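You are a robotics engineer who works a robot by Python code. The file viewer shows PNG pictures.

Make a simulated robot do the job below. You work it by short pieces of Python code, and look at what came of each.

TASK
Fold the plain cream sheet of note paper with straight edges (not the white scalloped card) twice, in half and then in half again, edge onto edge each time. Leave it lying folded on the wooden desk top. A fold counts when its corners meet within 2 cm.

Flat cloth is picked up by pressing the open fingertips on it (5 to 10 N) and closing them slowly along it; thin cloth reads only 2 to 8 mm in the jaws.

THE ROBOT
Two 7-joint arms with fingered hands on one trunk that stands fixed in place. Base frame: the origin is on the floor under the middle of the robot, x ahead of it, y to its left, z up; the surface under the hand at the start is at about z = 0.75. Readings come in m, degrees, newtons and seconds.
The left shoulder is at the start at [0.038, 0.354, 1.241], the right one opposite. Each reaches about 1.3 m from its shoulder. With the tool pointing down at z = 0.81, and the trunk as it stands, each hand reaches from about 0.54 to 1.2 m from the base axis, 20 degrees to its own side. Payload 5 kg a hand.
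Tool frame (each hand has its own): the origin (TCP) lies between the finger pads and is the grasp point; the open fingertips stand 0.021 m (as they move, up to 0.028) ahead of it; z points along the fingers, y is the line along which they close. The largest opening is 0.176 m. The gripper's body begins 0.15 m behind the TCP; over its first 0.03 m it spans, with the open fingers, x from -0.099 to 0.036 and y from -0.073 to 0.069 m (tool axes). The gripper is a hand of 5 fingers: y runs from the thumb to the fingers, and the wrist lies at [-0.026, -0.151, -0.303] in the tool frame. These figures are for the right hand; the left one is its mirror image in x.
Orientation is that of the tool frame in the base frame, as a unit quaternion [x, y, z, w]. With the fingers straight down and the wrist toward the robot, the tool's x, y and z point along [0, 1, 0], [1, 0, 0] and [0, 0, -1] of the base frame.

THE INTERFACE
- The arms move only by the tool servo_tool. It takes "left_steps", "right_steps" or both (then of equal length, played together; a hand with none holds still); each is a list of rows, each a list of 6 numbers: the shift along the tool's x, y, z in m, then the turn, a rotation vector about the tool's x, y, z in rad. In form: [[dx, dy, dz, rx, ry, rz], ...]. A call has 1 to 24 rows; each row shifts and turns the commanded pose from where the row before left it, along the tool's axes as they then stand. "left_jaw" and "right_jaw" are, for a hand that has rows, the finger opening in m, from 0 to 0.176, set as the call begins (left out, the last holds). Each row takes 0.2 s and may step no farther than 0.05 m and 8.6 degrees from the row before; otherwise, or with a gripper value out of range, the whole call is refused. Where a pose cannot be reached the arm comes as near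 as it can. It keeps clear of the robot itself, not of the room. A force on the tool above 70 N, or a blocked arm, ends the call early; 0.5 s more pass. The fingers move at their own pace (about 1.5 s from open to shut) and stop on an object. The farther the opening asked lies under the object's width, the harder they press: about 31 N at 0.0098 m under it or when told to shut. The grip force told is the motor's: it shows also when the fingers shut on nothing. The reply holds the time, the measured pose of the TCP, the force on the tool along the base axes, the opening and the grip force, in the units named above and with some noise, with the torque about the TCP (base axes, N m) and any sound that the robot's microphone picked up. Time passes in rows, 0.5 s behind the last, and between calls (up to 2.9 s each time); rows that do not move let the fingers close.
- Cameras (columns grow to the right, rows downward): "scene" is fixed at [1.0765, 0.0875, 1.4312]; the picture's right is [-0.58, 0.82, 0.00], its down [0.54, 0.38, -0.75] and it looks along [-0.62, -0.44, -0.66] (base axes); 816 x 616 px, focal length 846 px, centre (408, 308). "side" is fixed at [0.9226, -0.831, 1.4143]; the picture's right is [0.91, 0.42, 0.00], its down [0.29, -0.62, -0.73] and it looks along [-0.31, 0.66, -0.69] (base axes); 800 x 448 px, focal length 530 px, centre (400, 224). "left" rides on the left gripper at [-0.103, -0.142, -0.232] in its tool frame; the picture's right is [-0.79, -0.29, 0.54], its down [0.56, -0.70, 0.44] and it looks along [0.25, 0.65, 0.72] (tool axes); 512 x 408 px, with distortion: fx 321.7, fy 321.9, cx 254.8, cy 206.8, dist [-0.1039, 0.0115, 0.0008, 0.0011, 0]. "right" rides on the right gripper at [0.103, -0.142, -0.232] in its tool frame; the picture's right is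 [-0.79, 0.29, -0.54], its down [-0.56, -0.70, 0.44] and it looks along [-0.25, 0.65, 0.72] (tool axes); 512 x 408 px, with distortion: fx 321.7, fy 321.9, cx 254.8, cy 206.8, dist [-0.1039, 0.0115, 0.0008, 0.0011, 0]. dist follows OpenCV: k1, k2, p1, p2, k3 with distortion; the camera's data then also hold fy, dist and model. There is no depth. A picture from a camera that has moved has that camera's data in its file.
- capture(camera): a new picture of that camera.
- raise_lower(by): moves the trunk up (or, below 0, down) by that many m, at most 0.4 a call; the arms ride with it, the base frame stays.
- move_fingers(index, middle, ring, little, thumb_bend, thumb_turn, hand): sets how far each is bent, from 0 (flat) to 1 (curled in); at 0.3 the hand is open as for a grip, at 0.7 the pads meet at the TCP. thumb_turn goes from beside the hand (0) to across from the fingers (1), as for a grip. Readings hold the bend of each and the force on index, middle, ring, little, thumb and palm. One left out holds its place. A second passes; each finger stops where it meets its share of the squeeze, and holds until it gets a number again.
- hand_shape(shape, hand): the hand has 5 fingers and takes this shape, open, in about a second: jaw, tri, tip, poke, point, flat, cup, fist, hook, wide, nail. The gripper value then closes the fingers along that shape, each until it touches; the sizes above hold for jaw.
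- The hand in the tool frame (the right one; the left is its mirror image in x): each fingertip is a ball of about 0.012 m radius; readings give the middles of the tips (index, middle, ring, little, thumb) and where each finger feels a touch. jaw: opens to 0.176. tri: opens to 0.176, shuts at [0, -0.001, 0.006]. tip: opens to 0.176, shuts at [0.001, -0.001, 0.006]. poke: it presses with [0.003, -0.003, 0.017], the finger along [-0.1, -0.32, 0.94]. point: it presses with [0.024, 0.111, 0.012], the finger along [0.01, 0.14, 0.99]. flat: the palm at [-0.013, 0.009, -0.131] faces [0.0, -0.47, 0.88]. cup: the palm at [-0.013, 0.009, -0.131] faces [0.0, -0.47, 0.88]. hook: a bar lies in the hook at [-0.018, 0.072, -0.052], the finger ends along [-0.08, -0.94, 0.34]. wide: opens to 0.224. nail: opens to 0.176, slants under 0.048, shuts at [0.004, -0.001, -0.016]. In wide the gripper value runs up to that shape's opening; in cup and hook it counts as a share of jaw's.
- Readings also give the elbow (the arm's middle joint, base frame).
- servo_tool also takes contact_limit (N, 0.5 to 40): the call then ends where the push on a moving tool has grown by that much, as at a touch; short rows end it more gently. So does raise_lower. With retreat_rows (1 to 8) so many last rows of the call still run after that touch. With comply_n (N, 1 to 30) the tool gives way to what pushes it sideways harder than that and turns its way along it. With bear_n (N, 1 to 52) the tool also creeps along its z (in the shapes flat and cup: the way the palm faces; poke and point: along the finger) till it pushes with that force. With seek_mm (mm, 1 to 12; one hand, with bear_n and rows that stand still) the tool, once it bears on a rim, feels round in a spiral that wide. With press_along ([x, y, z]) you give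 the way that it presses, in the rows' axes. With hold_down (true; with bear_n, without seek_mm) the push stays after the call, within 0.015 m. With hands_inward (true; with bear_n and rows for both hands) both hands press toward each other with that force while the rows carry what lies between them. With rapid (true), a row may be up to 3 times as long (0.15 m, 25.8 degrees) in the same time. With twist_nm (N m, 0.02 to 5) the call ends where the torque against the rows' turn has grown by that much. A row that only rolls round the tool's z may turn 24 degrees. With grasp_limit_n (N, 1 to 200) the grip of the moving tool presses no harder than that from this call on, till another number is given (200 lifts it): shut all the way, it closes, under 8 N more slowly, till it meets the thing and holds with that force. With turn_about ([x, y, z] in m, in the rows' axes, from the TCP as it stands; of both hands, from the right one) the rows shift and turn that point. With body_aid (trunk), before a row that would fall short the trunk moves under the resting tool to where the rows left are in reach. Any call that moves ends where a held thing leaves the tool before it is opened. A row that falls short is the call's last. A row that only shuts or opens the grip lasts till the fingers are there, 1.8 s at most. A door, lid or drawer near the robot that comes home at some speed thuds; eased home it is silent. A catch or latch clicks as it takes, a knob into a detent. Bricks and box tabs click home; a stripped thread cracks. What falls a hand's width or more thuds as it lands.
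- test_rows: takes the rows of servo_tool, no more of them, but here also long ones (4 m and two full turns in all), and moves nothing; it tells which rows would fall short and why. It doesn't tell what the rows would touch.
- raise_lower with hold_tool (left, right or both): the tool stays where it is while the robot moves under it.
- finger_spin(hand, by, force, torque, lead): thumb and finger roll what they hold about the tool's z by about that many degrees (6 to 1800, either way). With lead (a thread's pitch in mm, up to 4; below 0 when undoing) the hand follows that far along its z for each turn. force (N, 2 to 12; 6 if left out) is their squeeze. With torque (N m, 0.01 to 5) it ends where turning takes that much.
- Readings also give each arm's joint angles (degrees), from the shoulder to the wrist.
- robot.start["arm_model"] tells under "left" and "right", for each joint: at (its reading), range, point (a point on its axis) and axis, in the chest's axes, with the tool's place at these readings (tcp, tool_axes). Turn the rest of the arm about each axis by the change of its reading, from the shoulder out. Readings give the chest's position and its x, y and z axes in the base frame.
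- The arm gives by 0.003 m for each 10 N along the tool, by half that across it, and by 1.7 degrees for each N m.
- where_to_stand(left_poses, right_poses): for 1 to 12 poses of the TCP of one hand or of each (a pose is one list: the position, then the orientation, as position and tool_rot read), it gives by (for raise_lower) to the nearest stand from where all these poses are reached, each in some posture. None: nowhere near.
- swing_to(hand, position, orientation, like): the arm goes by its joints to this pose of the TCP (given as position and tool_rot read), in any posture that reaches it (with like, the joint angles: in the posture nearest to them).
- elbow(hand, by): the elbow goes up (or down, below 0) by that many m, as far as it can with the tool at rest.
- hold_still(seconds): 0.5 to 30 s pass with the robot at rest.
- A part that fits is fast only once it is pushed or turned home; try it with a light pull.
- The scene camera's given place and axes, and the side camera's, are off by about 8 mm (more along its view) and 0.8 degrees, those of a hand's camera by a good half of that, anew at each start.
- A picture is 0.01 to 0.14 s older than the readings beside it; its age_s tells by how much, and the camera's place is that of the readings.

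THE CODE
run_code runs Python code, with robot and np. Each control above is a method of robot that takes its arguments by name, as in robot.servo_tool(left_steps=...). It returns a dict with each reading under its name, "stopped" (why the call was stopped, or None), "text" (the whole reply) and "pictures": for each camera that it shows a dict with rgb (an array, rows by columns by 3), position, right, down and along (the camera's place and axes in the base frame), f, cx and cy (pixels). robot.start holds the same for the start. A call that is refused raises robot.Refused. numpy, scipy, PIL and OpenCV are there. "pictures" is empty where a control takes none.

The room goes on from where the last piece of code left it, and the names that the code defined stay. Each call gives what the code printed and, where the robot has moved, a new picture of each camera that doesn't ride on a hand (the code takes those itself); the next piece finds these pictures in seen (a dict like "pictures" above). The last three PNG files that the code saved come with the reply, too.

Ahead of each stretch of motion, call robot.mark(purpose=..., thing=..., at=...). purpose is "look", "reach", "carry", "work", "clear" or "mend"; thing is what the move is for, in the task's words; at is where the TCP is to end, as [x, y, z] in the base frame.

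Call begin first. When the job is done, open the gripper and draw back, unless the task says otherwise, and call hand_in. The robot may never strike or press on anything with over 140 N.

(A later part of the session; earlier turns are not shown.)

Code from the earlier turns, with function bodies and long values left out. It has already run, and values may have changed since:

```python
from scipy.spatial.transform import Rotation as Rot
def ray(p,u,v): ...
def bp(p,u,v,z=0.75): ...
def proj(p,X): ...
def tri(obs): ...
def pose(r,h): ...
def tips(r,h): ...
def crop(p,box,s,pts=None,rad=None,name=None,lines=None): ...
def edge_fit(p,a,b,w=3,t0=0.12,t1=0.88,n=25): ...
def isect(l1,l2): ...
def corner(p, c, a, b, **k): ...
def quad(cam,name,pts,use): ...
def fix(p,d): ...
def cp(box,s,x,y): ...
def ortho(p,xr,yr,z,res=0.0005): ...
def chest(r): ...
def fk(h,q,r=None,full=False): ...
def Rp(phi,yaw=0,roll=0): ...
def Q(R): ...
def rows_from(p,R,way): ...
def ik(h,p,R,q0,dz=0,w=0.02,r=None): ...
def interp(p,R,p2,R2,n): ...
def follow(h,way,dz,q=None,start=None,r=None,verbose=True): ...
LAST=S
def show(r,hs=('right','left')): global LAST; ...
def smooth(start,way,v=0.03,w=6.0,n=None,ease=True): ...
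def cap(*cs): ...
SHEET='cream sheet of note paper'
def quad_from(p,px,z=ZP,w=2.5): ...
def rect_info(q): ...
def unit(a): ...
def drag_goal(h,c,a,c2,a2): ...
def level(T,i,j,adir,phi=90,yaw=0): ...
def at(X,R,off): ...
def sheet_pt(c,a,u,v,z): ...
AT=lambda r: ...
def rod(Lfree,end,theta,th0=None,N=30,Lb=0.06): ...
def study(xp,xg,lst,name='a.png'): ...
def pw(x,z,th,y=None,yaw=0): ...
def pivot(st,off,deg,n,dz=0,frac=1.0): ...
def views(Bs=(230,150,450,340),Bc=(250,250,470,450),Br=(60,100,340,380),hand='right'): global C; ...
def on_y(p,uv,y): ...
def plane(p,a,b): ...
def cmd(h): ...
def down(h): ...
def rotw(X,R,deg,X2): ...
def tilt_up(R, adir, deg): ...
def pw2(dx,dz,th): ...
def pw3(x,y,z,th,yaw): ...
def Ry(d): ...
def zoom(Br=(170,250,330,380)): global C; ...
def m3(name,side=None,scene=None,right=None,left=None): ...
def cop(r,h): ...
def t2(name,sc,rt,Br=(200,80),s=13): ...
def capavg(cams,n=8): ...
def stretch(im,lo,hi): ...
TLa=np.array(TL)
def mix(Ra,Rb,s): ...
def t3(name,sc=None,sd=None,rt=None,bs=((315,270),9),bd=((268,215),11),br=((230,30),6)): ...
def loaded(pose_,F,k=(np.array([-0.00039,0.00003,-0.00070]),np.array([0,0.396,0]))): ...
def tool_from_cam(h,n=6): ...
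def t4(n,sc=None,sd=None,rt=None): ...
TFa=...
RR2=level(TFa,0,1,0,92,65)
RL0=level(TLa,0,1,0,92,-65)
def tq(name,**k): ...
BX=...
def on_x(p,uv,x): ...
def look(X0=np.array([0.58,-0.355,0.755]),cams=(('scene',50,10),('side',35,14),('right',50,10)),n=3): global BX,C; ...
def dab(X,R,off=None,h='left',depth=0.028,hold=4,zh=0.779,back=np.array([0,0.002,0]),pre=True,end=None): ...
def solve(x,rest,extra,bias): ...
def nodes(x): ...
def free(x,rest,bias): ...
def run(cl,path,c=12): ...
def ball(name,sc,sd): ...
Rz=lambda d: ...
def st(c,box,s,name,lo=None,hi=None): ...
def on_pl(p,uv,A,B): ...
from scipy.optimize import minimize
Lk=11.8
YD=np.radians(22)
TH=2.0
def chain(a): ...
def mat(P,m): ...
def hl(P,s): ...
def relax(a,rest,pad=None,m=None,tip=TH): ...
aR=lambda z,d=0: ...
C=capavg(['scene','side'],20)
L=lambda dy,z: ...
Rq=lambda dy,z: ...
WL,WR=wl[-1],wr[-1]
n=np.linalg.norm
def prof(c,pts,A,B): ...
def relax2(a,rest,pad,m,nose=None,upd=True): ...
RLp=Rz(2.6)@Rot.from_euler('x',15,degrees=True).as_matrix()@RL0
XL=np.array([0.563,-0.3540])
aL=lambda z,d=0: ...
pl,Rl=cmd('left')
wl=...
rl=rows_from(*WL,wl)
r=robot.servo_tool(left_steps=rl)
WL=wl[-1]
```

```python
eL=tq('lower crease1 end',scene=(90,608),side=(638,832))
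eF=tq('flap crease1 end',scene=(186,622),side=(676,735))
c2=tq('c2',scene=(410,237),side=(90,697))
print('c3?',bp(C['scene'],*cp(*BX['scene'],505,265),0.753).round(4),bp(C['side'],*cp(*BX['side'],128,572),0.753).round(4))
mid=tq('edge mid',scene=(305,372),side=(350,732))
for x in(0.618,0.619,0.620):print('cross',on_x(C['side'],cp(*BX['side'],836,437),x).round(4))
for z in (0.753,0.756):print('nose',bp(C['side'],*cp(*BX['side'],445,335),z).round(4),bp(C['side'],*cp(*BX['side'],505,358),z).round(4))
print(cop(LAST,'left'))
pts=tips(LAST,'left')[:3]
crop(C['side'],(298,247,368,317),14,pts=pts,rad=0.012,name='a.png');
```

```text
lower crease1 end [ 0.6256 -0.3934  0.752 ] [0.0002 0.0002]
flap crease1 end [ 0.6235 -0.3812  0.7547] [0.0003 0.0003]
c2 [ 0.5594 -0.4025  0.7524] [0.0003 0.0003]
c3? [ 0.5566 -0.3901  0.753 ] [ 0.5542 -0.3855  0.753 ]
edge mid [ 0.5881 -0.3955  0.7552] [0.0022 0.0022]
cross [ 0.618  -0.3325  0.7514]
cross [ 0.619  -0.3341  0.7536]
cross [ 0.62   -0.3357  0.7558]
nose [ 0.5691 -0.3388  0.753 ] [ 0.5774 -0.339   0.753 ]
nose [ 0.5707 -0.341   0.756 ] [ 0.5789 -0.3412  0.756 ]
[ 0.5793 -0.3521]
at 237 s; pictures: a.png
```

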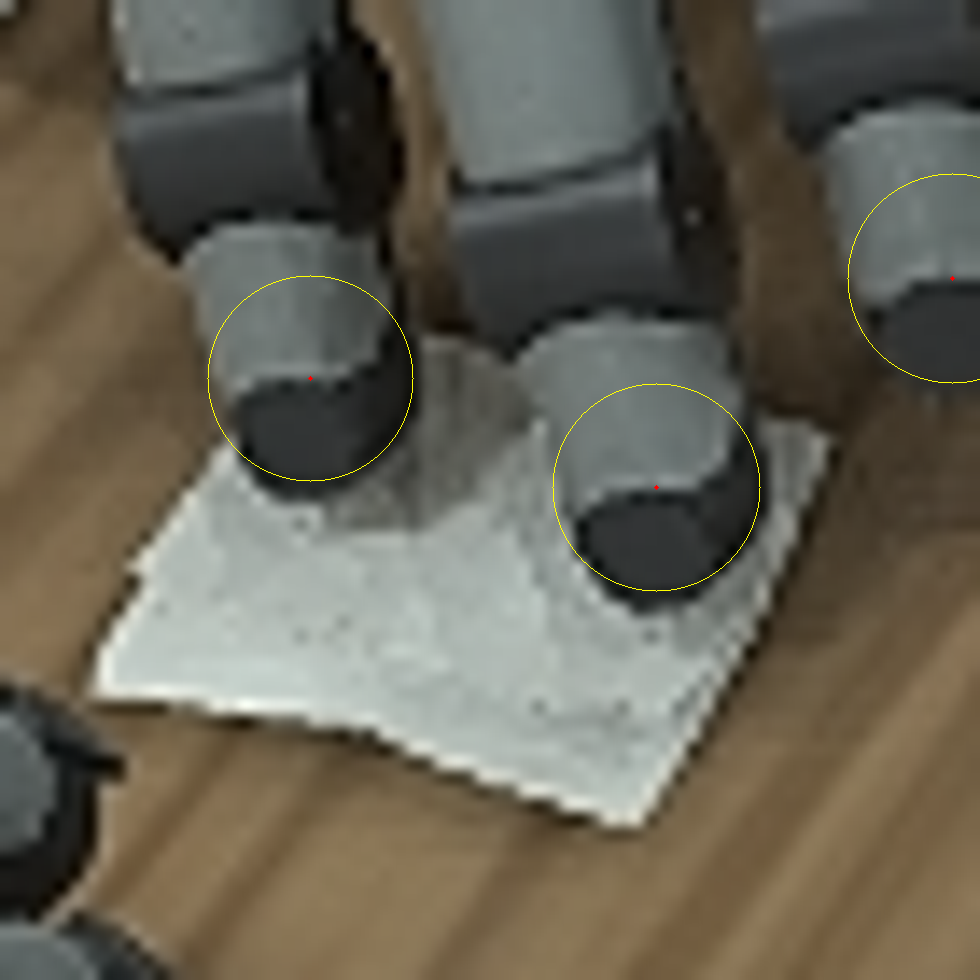

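```python
RR6=Rz(7.2)@RR2
print((RR6@(TFa[:]-TFa[1]).T).T.round(4).tolist())
XR=np.array([0.615,-0.3975]);ud=np.array([0.09,-0.996,0])
aR=lambda z,d=0:at([XR[0]-0.1*d,XR[1]+d,z],RR6,TFa[1])
wr=smooth(WR,[aR(0.790,-0.012),aR(0.775,-0.002)],n=7)+[aR(0.769,-0.0007),aR(0.764),aR(0.759),aR(0.753),aR(0.749),aR(0.748)]
wl=[WL]*12
ds=[0,0.0007,0.002,0.0035,0.005,0.0065,0.008,0.009,0.009]
wl+=[(WL[0]+ud*d+np.array([0,0,-0.003])*min(1,(i+1)/4),RLp) for i,d in enumerate(ds)]
wr+=[wr[-1]]*(len(wl)-len(wr))
rl=rows_from(*WL,wl);rr=rows_from(*WR,wr)
t=robot.test_rows(right_steps=rr,left_steps=rl)['text'];print(len(rl),t[:600])
assert t.startswith('every row is in reach')
robot.mark(purpose='work',thing=SHEET,at=[float(v) for v in at([0.565,-0.366,0.763],RLp,TLa[0])[0]])
r=robot.servo_tool(right_steps=rr,left_steps=rl);show(r)
WL,WR=wl[-1],wr[-1]
look(np.array([0.59,-0.362,0.757]),cams=(('scene',50,10),('side',35,14),('left',45,10)),n=8)
```

```text
[[-0.044, -0.0056, 0.0], [0.0, 0.0, 0.0], [0.0296, -0.0244, 0.0141], [0.0528, -0.0724, 0.0402], [-0.1174, -0.0578, 0.0254]]
21 every row is in reach
left fingertips at the last pose, as now bent (base frame): [[0.565, -0.365, 0.747], [0.609, -0.363, 0.747], [0.634, -0.337, 0.766], [0.647, -0.29, 0.801], [0.483, -0.332, 0.781]]
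right fingertips at the last pose, as now bent (base frame): [[0.571, -0.402, 0.748], [0.615, -0.396, 0.748], [0.645, -0.422, 0.762], [0.668, -0.469, 0.788], [0.497, -0.456, 0.774]]
t 241.3 stopped None
right [ 0.5566 -0.569   0.7059] z [ 0.213  0.046 -0.976] y [0.266 0.958 0.103] F [-1.5, -3.8, 7.9] w 0.0003 g 0.0 ff [1.6, 1.0, 0.0, 0.0, 0.1, 0.0]
   tips [[0.5725, -0.4035, 0.7608], [0.6161, -0.3984, 0.7618], [0.6464, -0.4245, 0.7756], [0.6689, -0.4725, 0.7994], [0.4983, -0.458, 0.7837]] bend [0.0, 0.01, 0.0, 0.0, 0.7, 0.0] q [2.0, 64.9, -30.3, 89.6, 112.2, -42.6, -96.4]
left [ 0.5184 -0.1973  0.7488] z [ 0.202  0.238 -0.95 ] y [ 0.442 -0.888 -0.128] F [-0.5, 5.7, 11.2] w 0.0 g 0.1 ff [0.0, 0.1, 0.0, 0.0, 0.0, 0.0]
   tips [[0.5667, -0.366, 0.7635], [0.6095, -0.3625, 0.7621], [0.6352, -0.336, 0.7828], [0.6466, -0.287, 0.8144], [0.4836, -0.3328, 0.7938]] bend [0.0, 0.0, 0.0, 0.02, 0.7, 0.0] q [57.5, 0.8, -102.6, 92.9, 23.7, -66.1, 38.0]
["left joints allow a turn about the tool's z of: [90.0, -70.0]", "right joints allow a turn about the tool's z of: [30.0, -190.0]"]
{'scene': ((278, 311), 10), 'side': ((298, 247), 14), 'left': ((153, 92), 10)}
at 241 s; pictures: scene, side, a.png, b.png, c.png
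```

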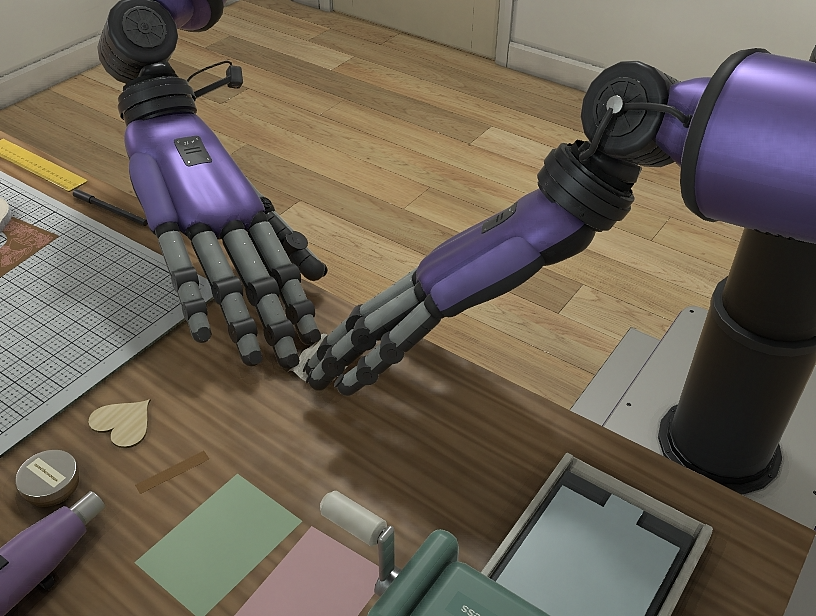

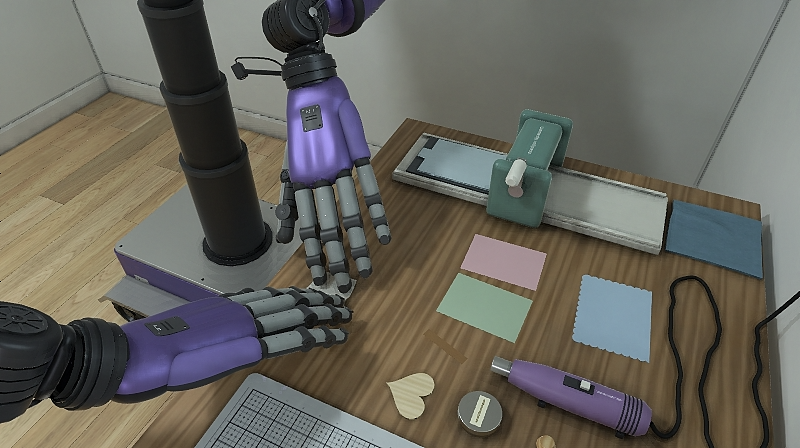

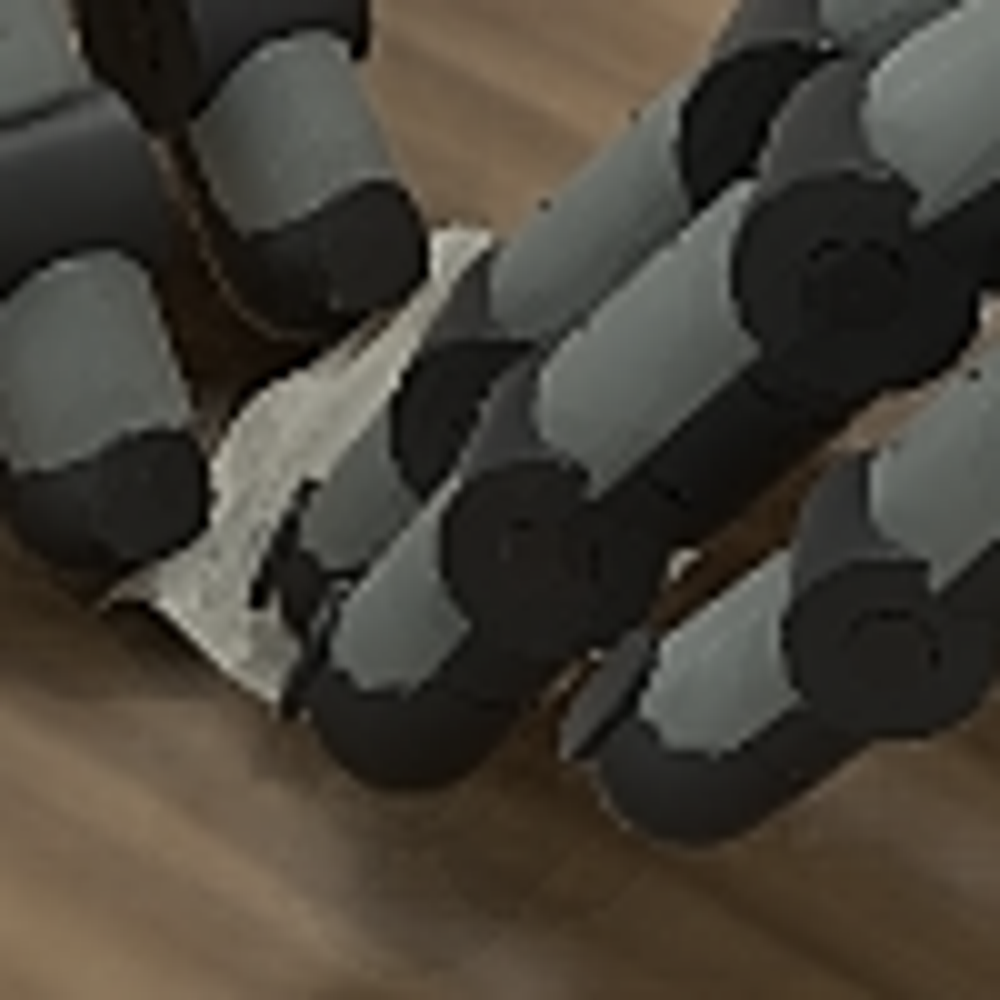

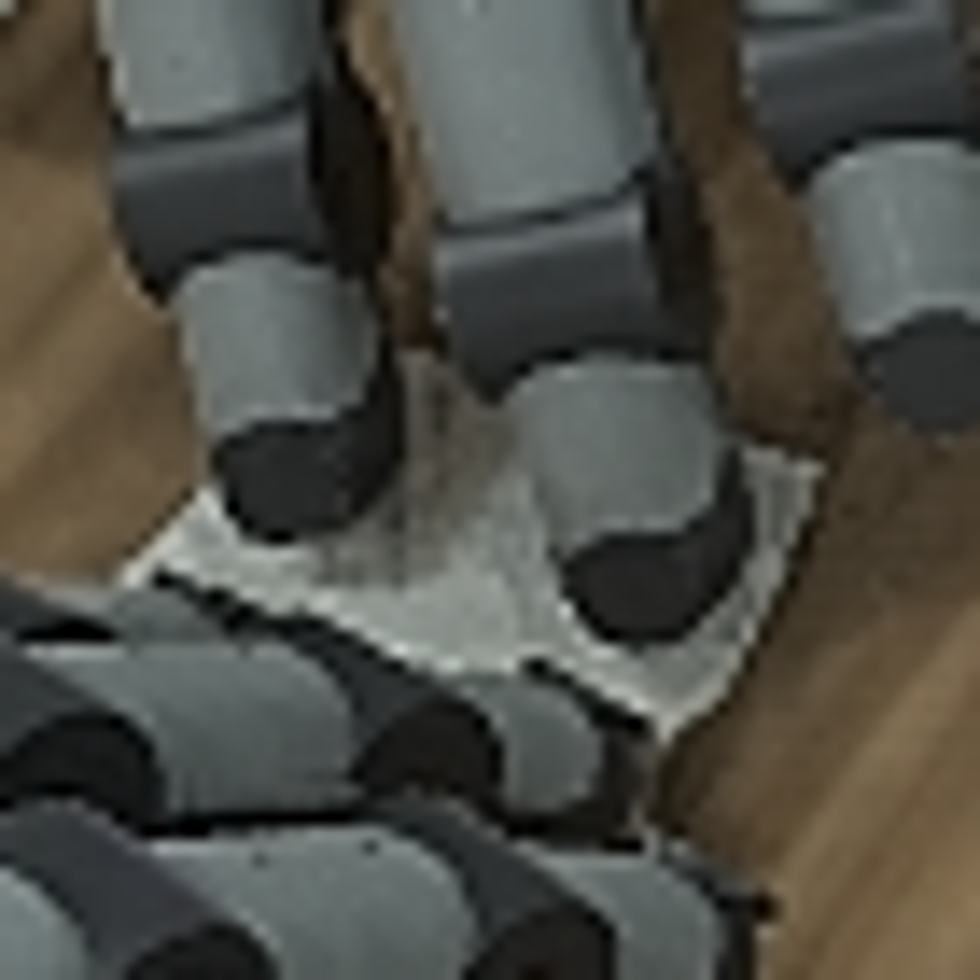

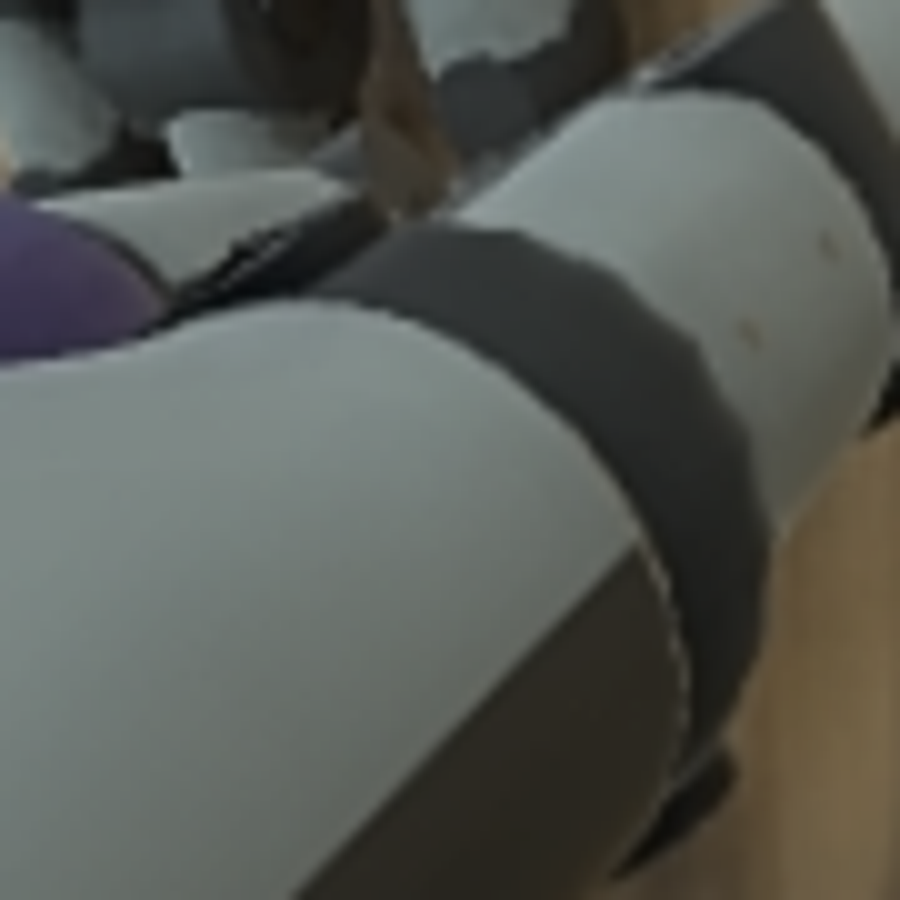

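```python
for x in(0.619,0.620,0.621,0.622):print('cross',on_x(C['side'],cp(*BX['side'],824,466),x).round(4))
for x in(0.624,0.625,0.626):print('hump',on_x(C['scene'],cp(*BX['scene'],152,598),x).round(4),on_x(C['side'],cp(*BX['side'],668,742),x).round(4))
tq('hump',scene=(152,598),side=(668,742))
print('corner',bp(C['scene'],*cp(*BX['scene'],98,610),0.751).round(4))
tq('open flap corner',scene=(490,230),side=(120,578))
C=capavg(['scene','side','right'],20)
st('scene',(280,328,335,388),16,'a.png',lo=20,hi=190);st('side',(302,268,362,310),16,'b.png')
uv=proj(C['right'],np.array([0.56,-0.385,0.755]))[0].astype(int);print(uv)
st('right',(uv[0]-40,uv[1]-40,uv[0]+40,uv[1]+40),12,'c.png')
```

```text
cross [ 0.619  -0.3373  0.7518]
cross [ 0.62   -0.3389  0.754 ]
cross [ 0.621  -0.3405  0.7562]
cross [ 0.622  -0.3421  0.7584]
hump [ 0.624  -0.3853  0.7569] [ 0.624  -0.3834  0.7558]
hump [ 0.625  -0.3842  0.7584] [ 0.625  -0.3849  0.758 ]
hump [ 0.626  -0.3832  0.7599] [ 0.626  -0.3864  0.7603]
hump [ 0.6247 -0.3846  0.7578] [0.0001 0.0001]
corner [ 0.6249 -0.3931  0.751 ]
open flap corner [ 0.5576 -0.3909  0.7592] [0.0002 0.0002]
[292 108]
at 241 s; pictures: a.png, b.png, c.png
```

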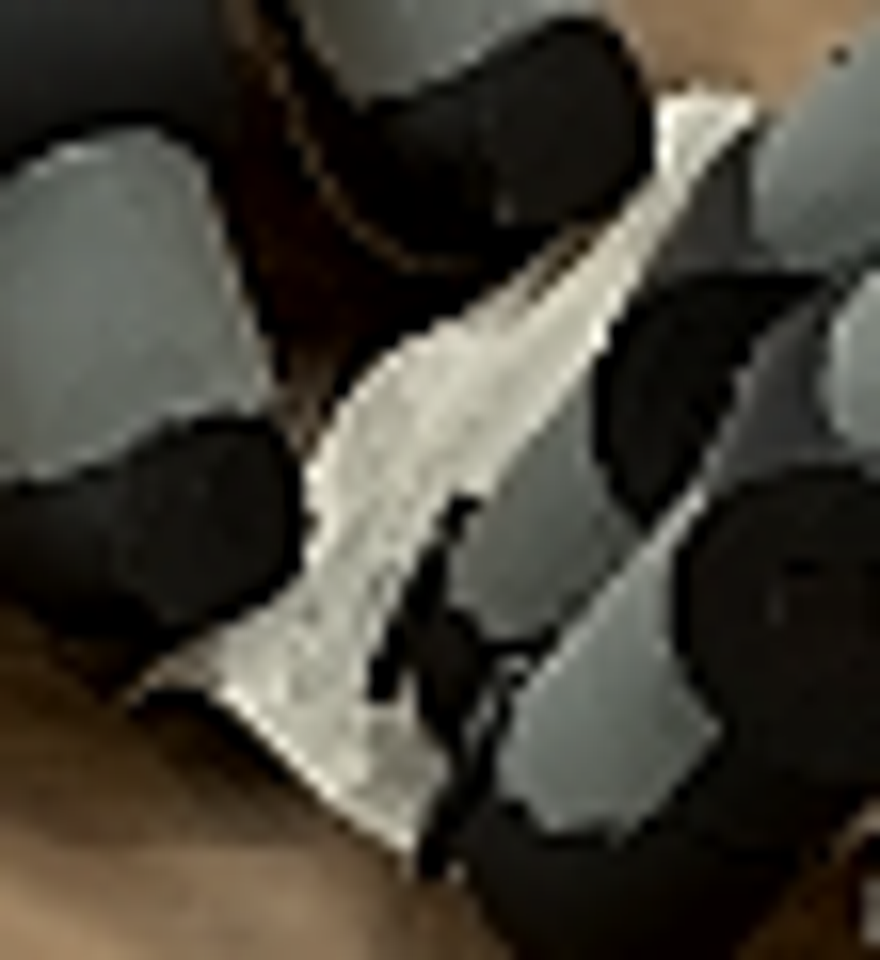

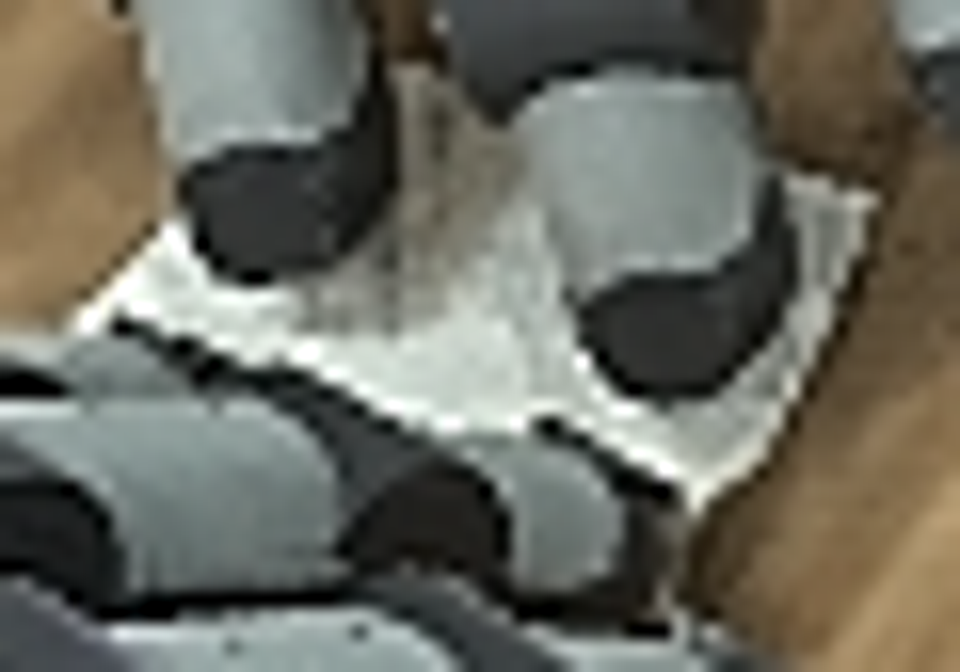

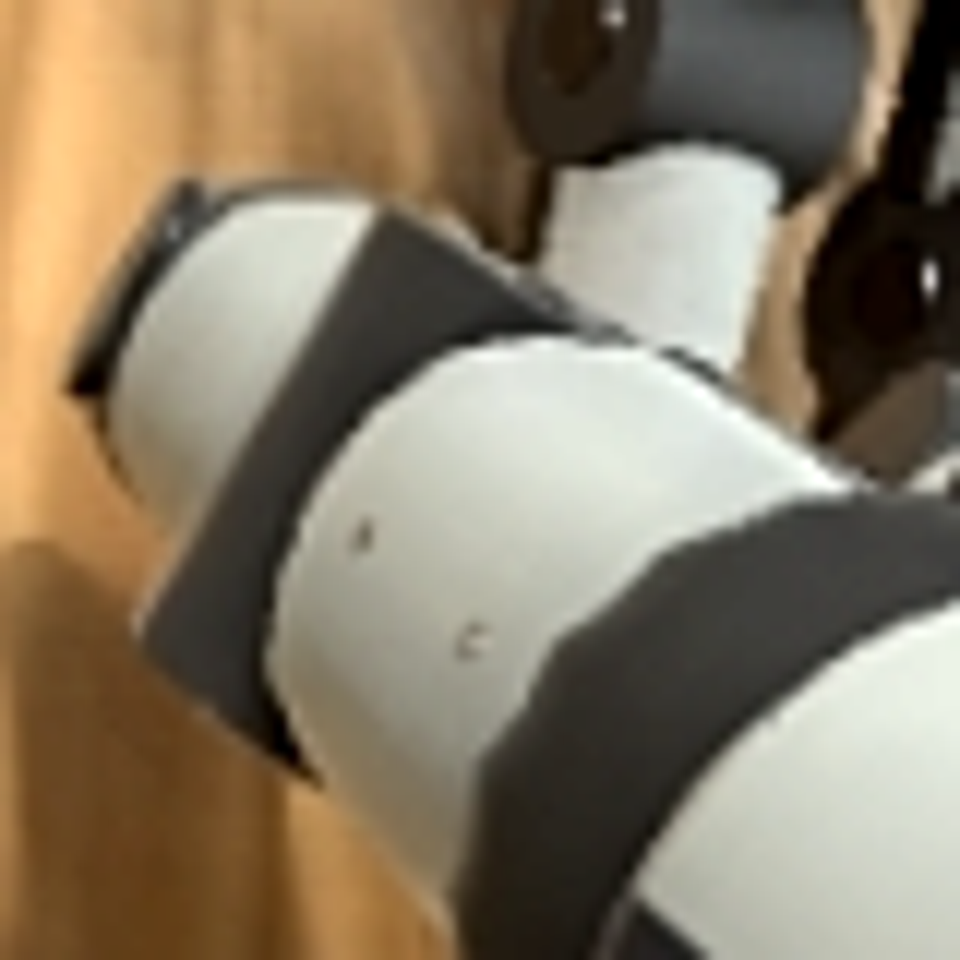

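```python
am=robot.start['arm_model']['right'];print(am['range'])
Rdn=np.array([[0,1,0],[1,0,0],[0,0,-1.]]).T   # columns: tool x,y,z
def Rflip(rho,yaw=4): return Rz(yaw)@Rot.from_euler('x',rho,degrees=True).as_matrix()@Rdn
def P7(p,R): return [float(v) for v in (*p,*Rot.from_matrix(R).as_quat())]
print(Rflip(30)[:,2].round(2))
pr,Rr=cmd('right')
for rho,z in((35,0.768),(25,0.768),(0,0.79),(-30,0.79),(-50,0.79),(-65,0.79),(-75,0.79),(-85,0.79)):
    try:
        t=robot.where_to_stand(right_poses=[P7([0.588,-0.365,z],Rflip(rho))])
        print(rho,t['text'][:200])
    except Exception as e: print(rho,e)
```

```text
[[-66.0, 170.0], [-23.0, 147.0], [-147.0, 147.0], [2.0, 144.0], [-164.0, 164.0], [-115.0, 115.0], [-172.0, 172.0]]
[-0.03  0.5  -0.87]
right cmd-meas [-0.0016 -0.0013 -0.0053] [-2.62  0.81  0.25] fit 0.0006
35 by: 0.0
25 by: 0.0
0 by: 0.0
-30 by: 0.0
-50 by: -0.3
-65 by: 0.1
-75 by: -0.4
-85 by: 0.0
at 241 s; pictures: scene, side
```

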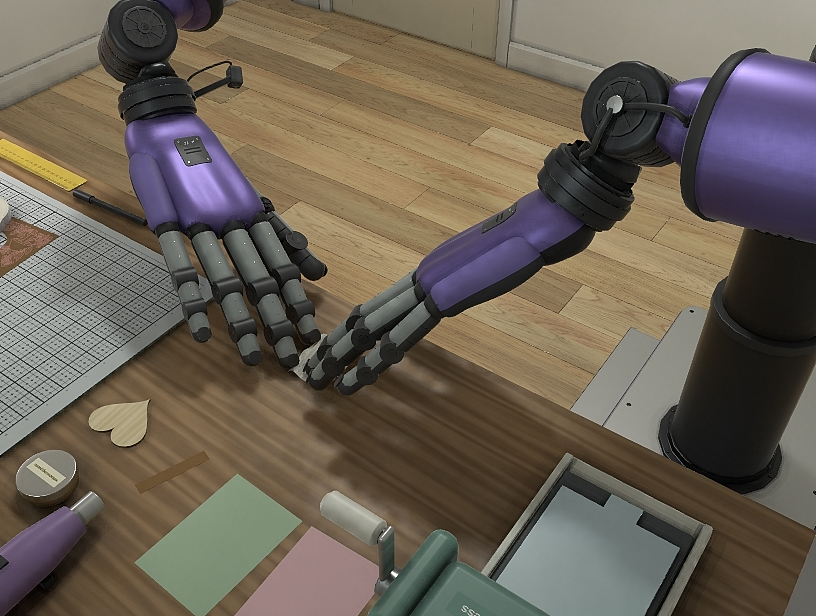

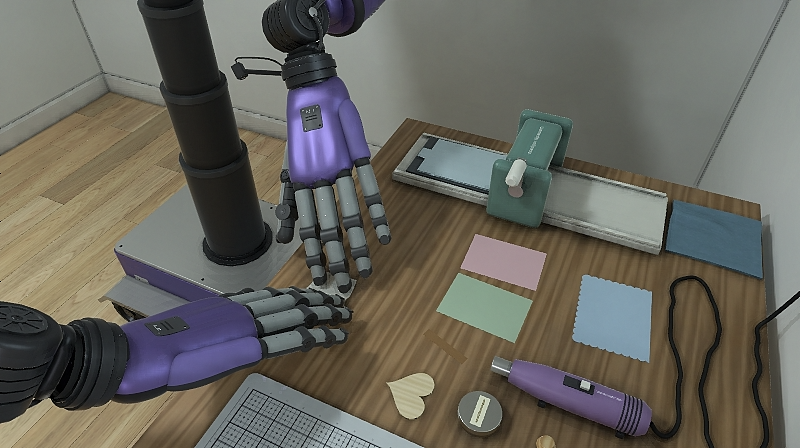

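```python
cL=WL[0]+RLp@TLa[0];cR=WR[0]+RR6@TFa[1];print(cL,cR)
L=lambda dy,z:at([cL[0]-0.09*dy,cL[1]+dy,z],RLp,TLa[0]);Rq=lambda dy,z:at([cR[0],cR[1]+dy,z],RR6,TFa[1])
wl=[L(0.0015,0.7455),L(0.0045,0.746),L(0.008,0.746),L(0.0115,0.746),L(0.0135,0.746),L(0.0135,0.747),L(0.012,0.753),L(0.010,0.760),L(0.009,0.767),L(0.009,0.775),L(0.011,0.785)]
wl+=smooth(wl[-1],[L(0.030,0.805),at([0.565,-0.275,0.825],RLp,TLa[0])],n=8)
wr=[Rq(0,0.747)]+[Rq(0,0.7455)]*7+[Rq(0,0.750),Rq(0,0.757),Rq(-0.001,0.764),Rq(-0.004,0.772)]
wr+=smooth(wr[-1],[Rq(-0.022,0.794),at([0.605,-0.470,0.818],RR6,TFa[1])],n=7)
print(len(wl),len(wr))
rl=rows_from(*WL,wl);rr=rows_from(*WR,wr)
t=robot.test_rows(right_steps=rr,left_steps=rl)['text'];print(t[:500])
assert t.startswith('every row is in reach')
robot.mark(purpose='clear',thing=SHEET,at=[float(v) for v in wl[-1][0]])
r=robot.servo_tool(right_steps=rr,left_steps=rl);show(r)
WL,WR=wl[-1],wr[-1]
look(np.array([0.59,-0.362,0.757]),cams=(('scene',50,10),('side',35,14),('left',45,10)),n=10)
```

```text
[ 0.5638 -0.363   0.745 ] [ 0.615  -0.3975  0.748 ]
19 19
every row is in reach
left fingertips at the last pose, as now bent (base frame): [[0.567, -0.277, 0.826], [0.609, -0.273, 0.826], [0.635, -0.249, 0.846], [0.648, -0.202, 0.881], [0.484, -0.244, 0.861]]
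right fingertips at the last pose, as now bent (base frame): [[0.561, -0.476, 0.818], [0.605, -0.471, 0.817], [0.635, -0.495, 0.832], [0.658, -0.542, 0.858], [0.488, -0.529, 0.843]]
t 245.7 stopped None
right [ 0.5445 -0.6437  0.7723] z [ 0.202  0.006 -0.979] y [0.267 0.962 0.061] F [0.3, -0.2, -0.6] w 0.168 g 0.1 ff [0.0, 0.0, 0.0, 0.0, 0.0, 0.0]
   tips [[0.5613, -0.477, 0.8201], [0.6052, -0.4702, 0.8204], [0.635, -0.4964, 0.835], [0.6579, -0.5435, 0.8604], [0.4872, -0.5288, 0.845]] bend [0.0, 0.0, 0.0, 0.0, 0.7, 0.0] q [-2.0, 74.3, -26.1, 91.8, 119.3, -44.5, -98.5]
left [ 0.5194 -0.1061  0.8242] z [ 0.182  0.293 -0.938] y [ 0.431 -0.882 -0.192] F [0.5, 1.2, -0.4] w 0.0 g 0.1 ff [0.0, 0.0, 0.0, 0.1, 0.0, 0.0]
   tips [[0.5658, -0.2752, 0.8263], [0.6093, -0.2724, 0.8254], [0.6357, -0.2475, 0.8471], [0.6482, -0.2006, 0.8813], [0.4844, -0.2438, 0.8617]] bend [0.0, 0.0, 0.0, 0.02, 0.7, 0.0] q [63.9, 9.6, -100.5, 107.0, 31.2, -73.0, 36.0]
["left joints allow a turn about the tool's z of: [130.0, -70.0]", "right joints allow a turn about the tool's z of: [40.0, -130.0]"]
{'scene': ((278, 311), 10), 'side': ((298, 247), 14), 'left': ((186, 47), 10)}
at 246 s; pictures: scene, side, a.png, b.png, c.png
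```

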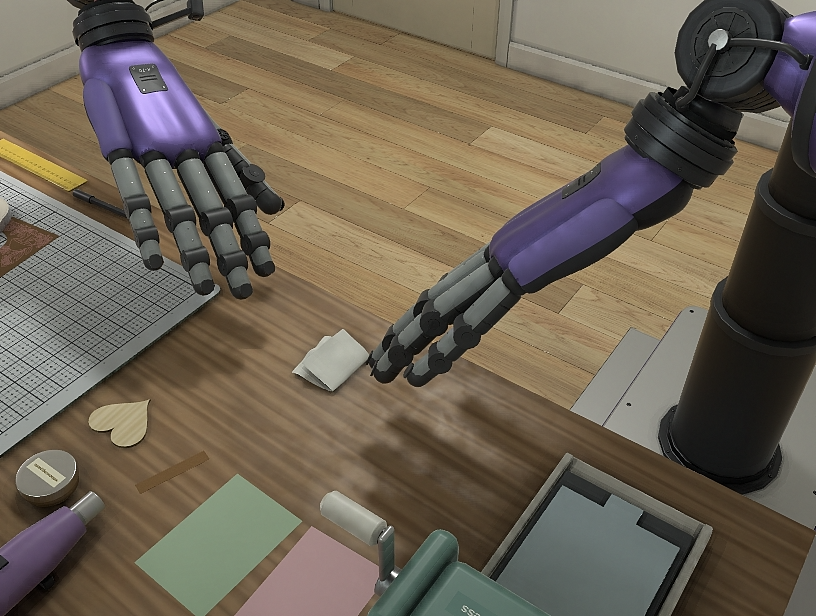

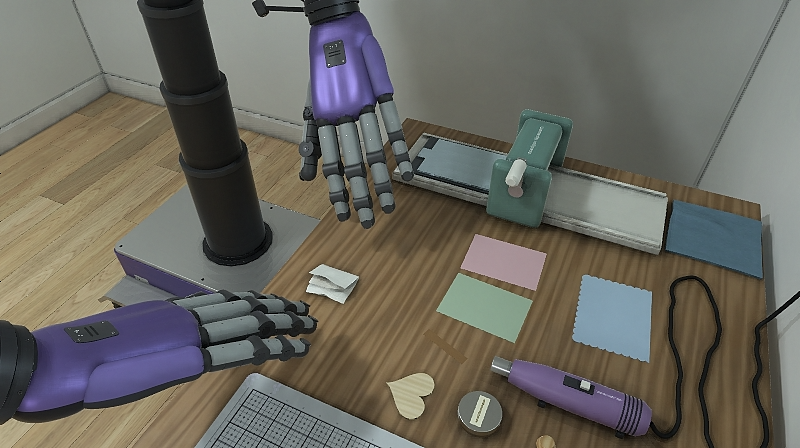

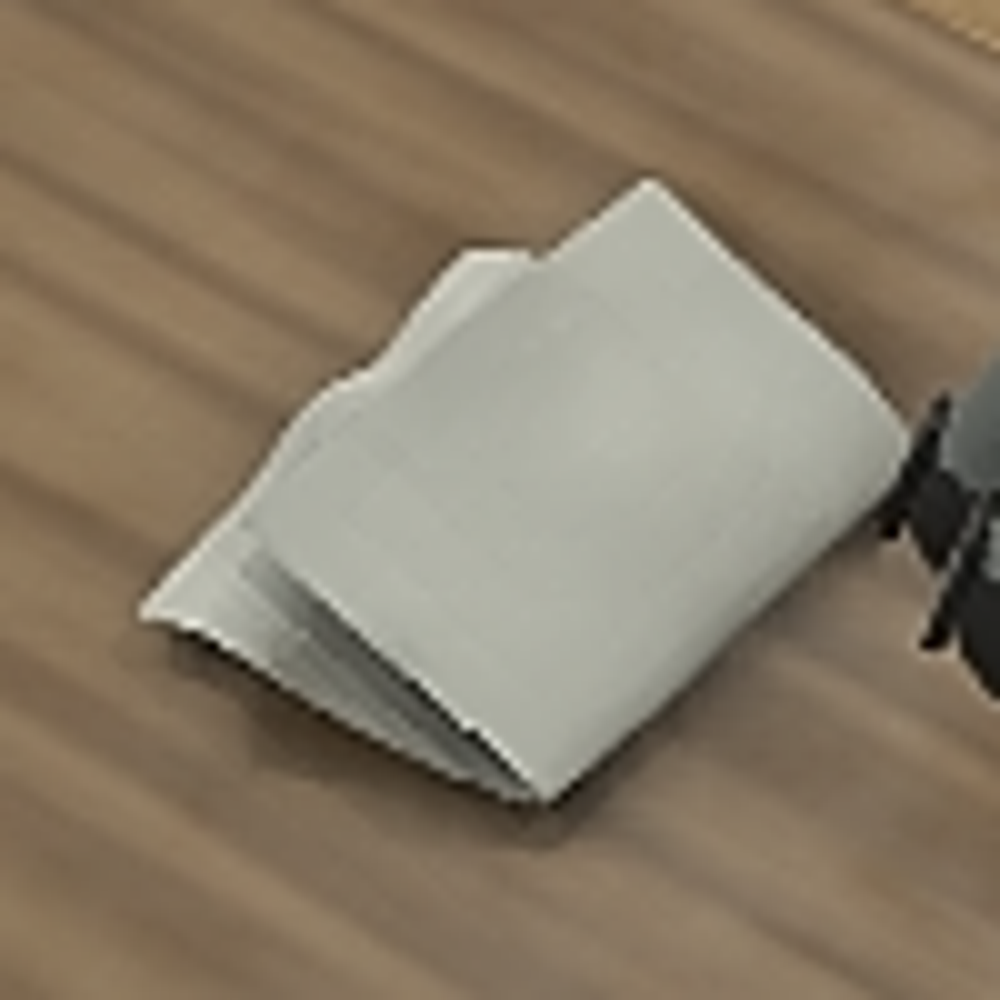

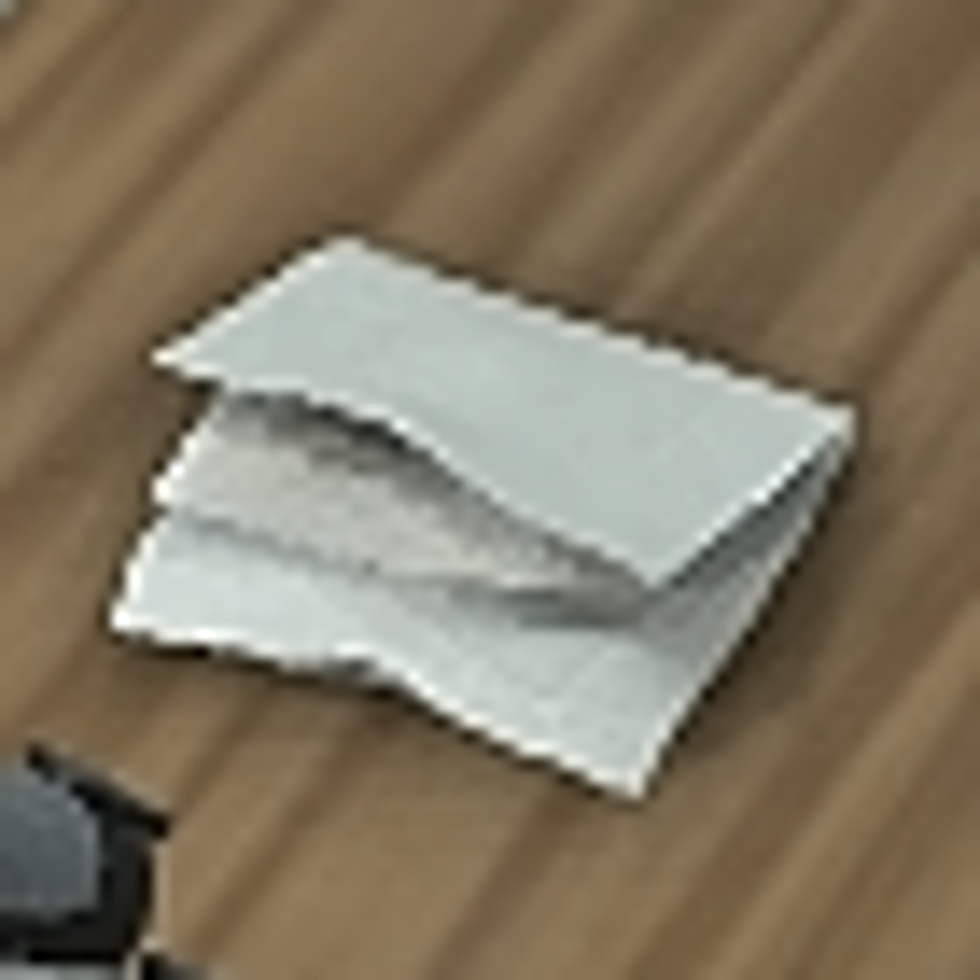

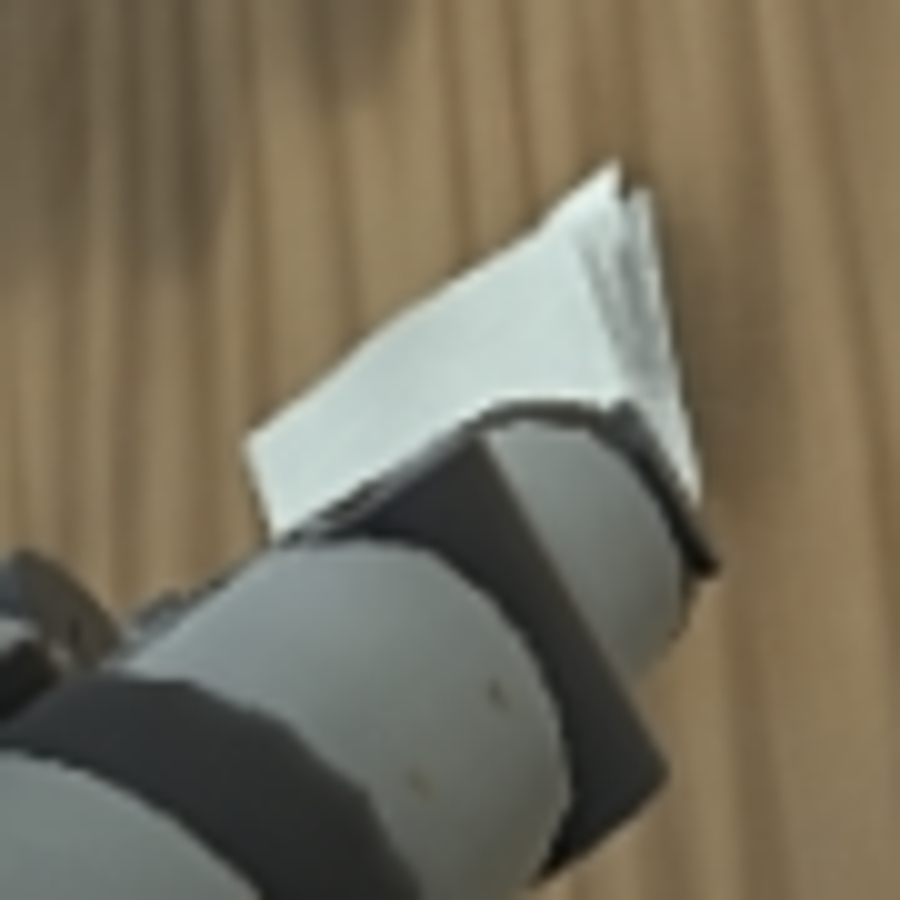

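```python
eL=tq('lower crease1 end',scene=(137,613),side=(641,803))
eF=tq('flap crease1 end',scene=(243,528),side=(654,588))
c2=tq('c2',scene=(465,249),side=(108,629))
c4=tq('c4',scene=(650,176),side=(150,357))
cr=tq('cross',scene=(548,800),side=(858,425))
c3=tq('c3',scene=(590,283),side=(152,500))
print('ends',n(eL-eF),'c2c4',n(c2-c4),'c3c4',n(c3-c4))
print('flap crease1',prof('scene',[(548,800),(510,762),(470,728),(420,680),(360,628),(300,577),(243,528)],cr,eF))
print('lower crease1',prof('scene',[(535,803),(500,798),(460,783),(400,752),(330,713),(270,675),(200,633),(137,613)],cr,eL))
for nm,X in(('c4',c4),('c2',c2),('c3',c3),('eF',eF),('eL',eL)):
    uv=proj(C['left'],X)[0];print('  ',nm,((uv+0.5-np.array(BX['left'][0]))*BX['left'][1]).round(0))
st('left',(235,57,265,102),20,'a.png')
```

```text
lower crease1 end [ 0.6231 -0.3891  0.7512] [0.0002 0.0002]
flap crease1 end [ 0.6189 -0.3748  0.7704] [0.0003 0.0003]
c2 [ 0.5578 -0.3947  0.7544] [0.0004 0.0004]
c4 [ 0.5515 -0.3712  0.7739] [0.0002 0.0002]
cross [ 0.6206 -0.3318  0.7544] [0.0003 0.0003]
c3 [ 0.5544 -0.3781  0.7565] [0.0012 0.0012]
ends 0.024228515307070833 c2c4 0.03122930879384713 c3c4 0.01897192246582751
flap crease1 [[-0.3, 4.9], [5.1, 7.4], [10.8, 9.1], [17.8, 12.1], [26.4, 14.8], [35.0, 17.3], [43.3, 19.9]]
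lower crease1 [[1.6, 3.3], [6.5, 1.2], [12.1, 0.3], [20.3, 0.4], [29.9, 1.1], [38.2, 2.4], [47.9, 3.6], [57.1, 1.6]]
   c4 [555. 214.]
   c2 [604. 161.]
   c3 [625. 238.]
   eF [245. 453.]
   eL [317. 434.]
at 246 s; pictures: a.png
```

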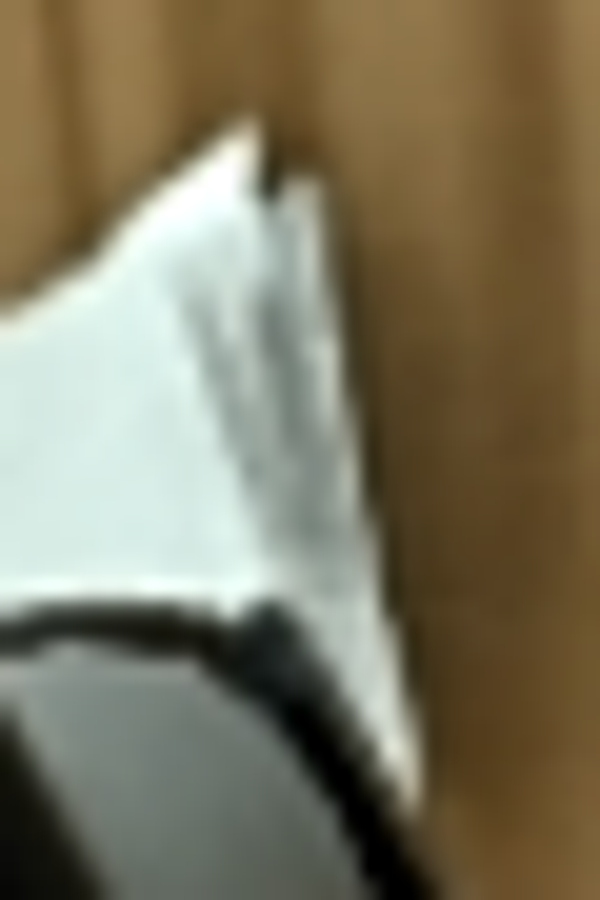

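```python
for k,v in list(globals().items()):
    try:
        a=np.array(v,float)
        if a.shape==(5,3):print(k,a.round(3).tolist())
    except Exception: pass
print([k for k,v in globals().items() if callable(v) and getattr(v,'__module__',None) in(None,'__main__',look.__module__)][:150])
print({k:LAST[k] for k in LAST if k.startswith(('chest','trunk','right_elbow','left_elbow'))})
print(am)
```

```text
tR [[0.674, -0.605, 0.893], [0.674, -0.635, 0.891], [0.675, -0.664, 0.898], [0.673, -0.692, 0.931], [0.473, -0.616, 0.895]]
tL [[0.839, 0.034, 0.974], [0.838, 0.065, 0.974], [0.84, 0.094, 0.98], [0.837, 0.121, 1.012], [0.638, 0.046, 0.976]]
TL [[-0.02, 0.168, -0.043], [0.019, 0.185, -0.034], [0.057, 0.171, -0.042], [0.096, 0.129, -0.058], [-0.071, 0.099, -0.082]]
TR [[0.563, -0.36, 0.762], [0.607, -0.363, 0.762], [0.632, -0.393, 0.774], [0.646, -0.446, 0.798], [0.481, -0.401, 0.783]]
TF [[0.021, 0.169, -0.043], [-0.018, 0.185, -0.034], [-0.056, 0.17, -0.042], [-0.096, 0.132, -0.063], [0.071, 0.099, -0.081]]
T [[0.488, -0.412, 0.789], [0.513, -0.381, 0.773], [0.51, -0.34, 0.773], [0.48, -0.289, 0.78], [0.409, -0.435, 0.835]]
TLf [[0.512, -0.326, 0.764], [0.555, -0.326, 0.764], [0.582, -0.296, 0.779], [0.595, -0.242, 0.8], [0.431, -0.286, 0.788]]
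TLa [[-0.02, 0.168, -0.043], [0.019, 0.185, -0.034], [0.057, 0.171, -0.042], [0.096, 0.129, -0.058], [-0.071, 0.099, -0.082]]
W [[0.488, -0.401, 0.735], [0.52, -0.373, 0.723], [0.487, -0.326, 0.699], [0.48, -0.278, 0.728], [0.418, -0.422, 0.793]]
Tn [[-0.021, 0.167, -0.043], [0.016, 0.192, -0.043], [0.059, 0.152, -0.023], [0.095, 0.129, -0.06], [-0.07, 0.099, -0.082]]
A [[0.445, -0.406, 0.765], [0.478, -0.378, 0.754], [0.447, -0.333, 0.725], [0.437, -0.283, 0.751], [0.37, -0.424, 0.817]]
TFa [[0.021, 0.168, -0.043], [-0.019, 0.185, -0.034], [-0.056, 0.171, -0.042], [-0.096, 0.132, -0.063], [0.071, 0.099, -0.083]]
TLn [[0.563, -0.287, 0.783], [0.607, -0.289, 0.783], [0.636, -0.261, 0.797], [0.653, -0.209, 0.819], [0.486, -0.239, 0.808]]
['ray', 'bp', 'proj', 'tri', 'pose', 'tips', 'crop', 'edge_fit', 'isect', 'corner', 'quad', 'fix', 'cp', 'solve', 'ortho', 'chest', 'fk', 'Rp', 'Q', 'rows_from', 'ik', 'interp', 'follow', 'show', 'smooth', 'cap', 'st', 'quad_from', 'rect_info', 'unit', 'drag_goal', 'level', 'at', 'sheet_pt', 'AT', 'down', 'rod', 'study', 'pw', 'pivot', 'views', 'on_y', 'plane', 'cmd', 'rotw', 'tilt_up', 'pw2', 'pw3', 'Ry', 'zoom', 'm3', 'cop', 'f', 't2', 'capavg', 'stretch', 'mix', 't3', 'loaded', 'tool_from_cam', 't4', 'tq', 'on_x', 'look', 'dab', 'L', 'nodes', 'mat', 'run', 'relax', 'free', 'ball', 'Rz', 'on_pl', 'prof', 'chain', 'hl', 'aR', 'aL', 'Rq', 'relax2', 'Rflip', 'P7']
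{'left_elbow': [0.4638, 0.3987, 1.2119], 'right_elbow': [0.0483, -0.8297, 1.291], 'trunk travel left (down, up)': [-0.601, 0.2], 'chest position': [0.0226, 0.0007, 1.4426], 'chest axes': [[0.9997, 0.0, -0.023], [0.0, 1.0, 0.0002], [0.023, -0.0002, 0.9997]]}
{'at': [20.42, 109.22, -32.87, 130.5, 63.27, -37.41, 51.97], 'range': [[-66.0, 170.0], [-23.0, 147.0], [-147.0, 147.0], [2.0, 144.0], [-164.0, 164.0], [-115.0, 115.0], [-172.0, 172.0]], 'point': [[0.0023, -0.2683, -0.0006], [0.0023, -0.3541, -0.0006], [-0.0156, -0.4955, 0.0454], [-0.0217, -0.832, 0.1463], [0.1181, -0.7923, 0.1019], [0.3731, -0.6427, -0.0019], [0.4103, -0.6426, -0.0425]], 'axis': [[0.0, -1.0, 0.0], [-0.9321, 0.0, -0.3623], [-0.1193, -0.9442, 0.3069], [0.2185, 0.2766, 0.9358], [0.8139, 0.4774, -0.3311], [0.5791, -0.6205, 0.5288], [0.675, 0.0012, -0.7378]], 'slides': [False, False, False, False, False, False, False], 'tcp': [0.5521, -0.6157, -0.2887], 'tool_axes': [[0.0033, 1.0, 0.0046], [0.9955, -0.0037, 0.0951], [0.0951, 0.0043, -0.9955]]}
at 246 s; pictures: none, as the robot has not moved
```

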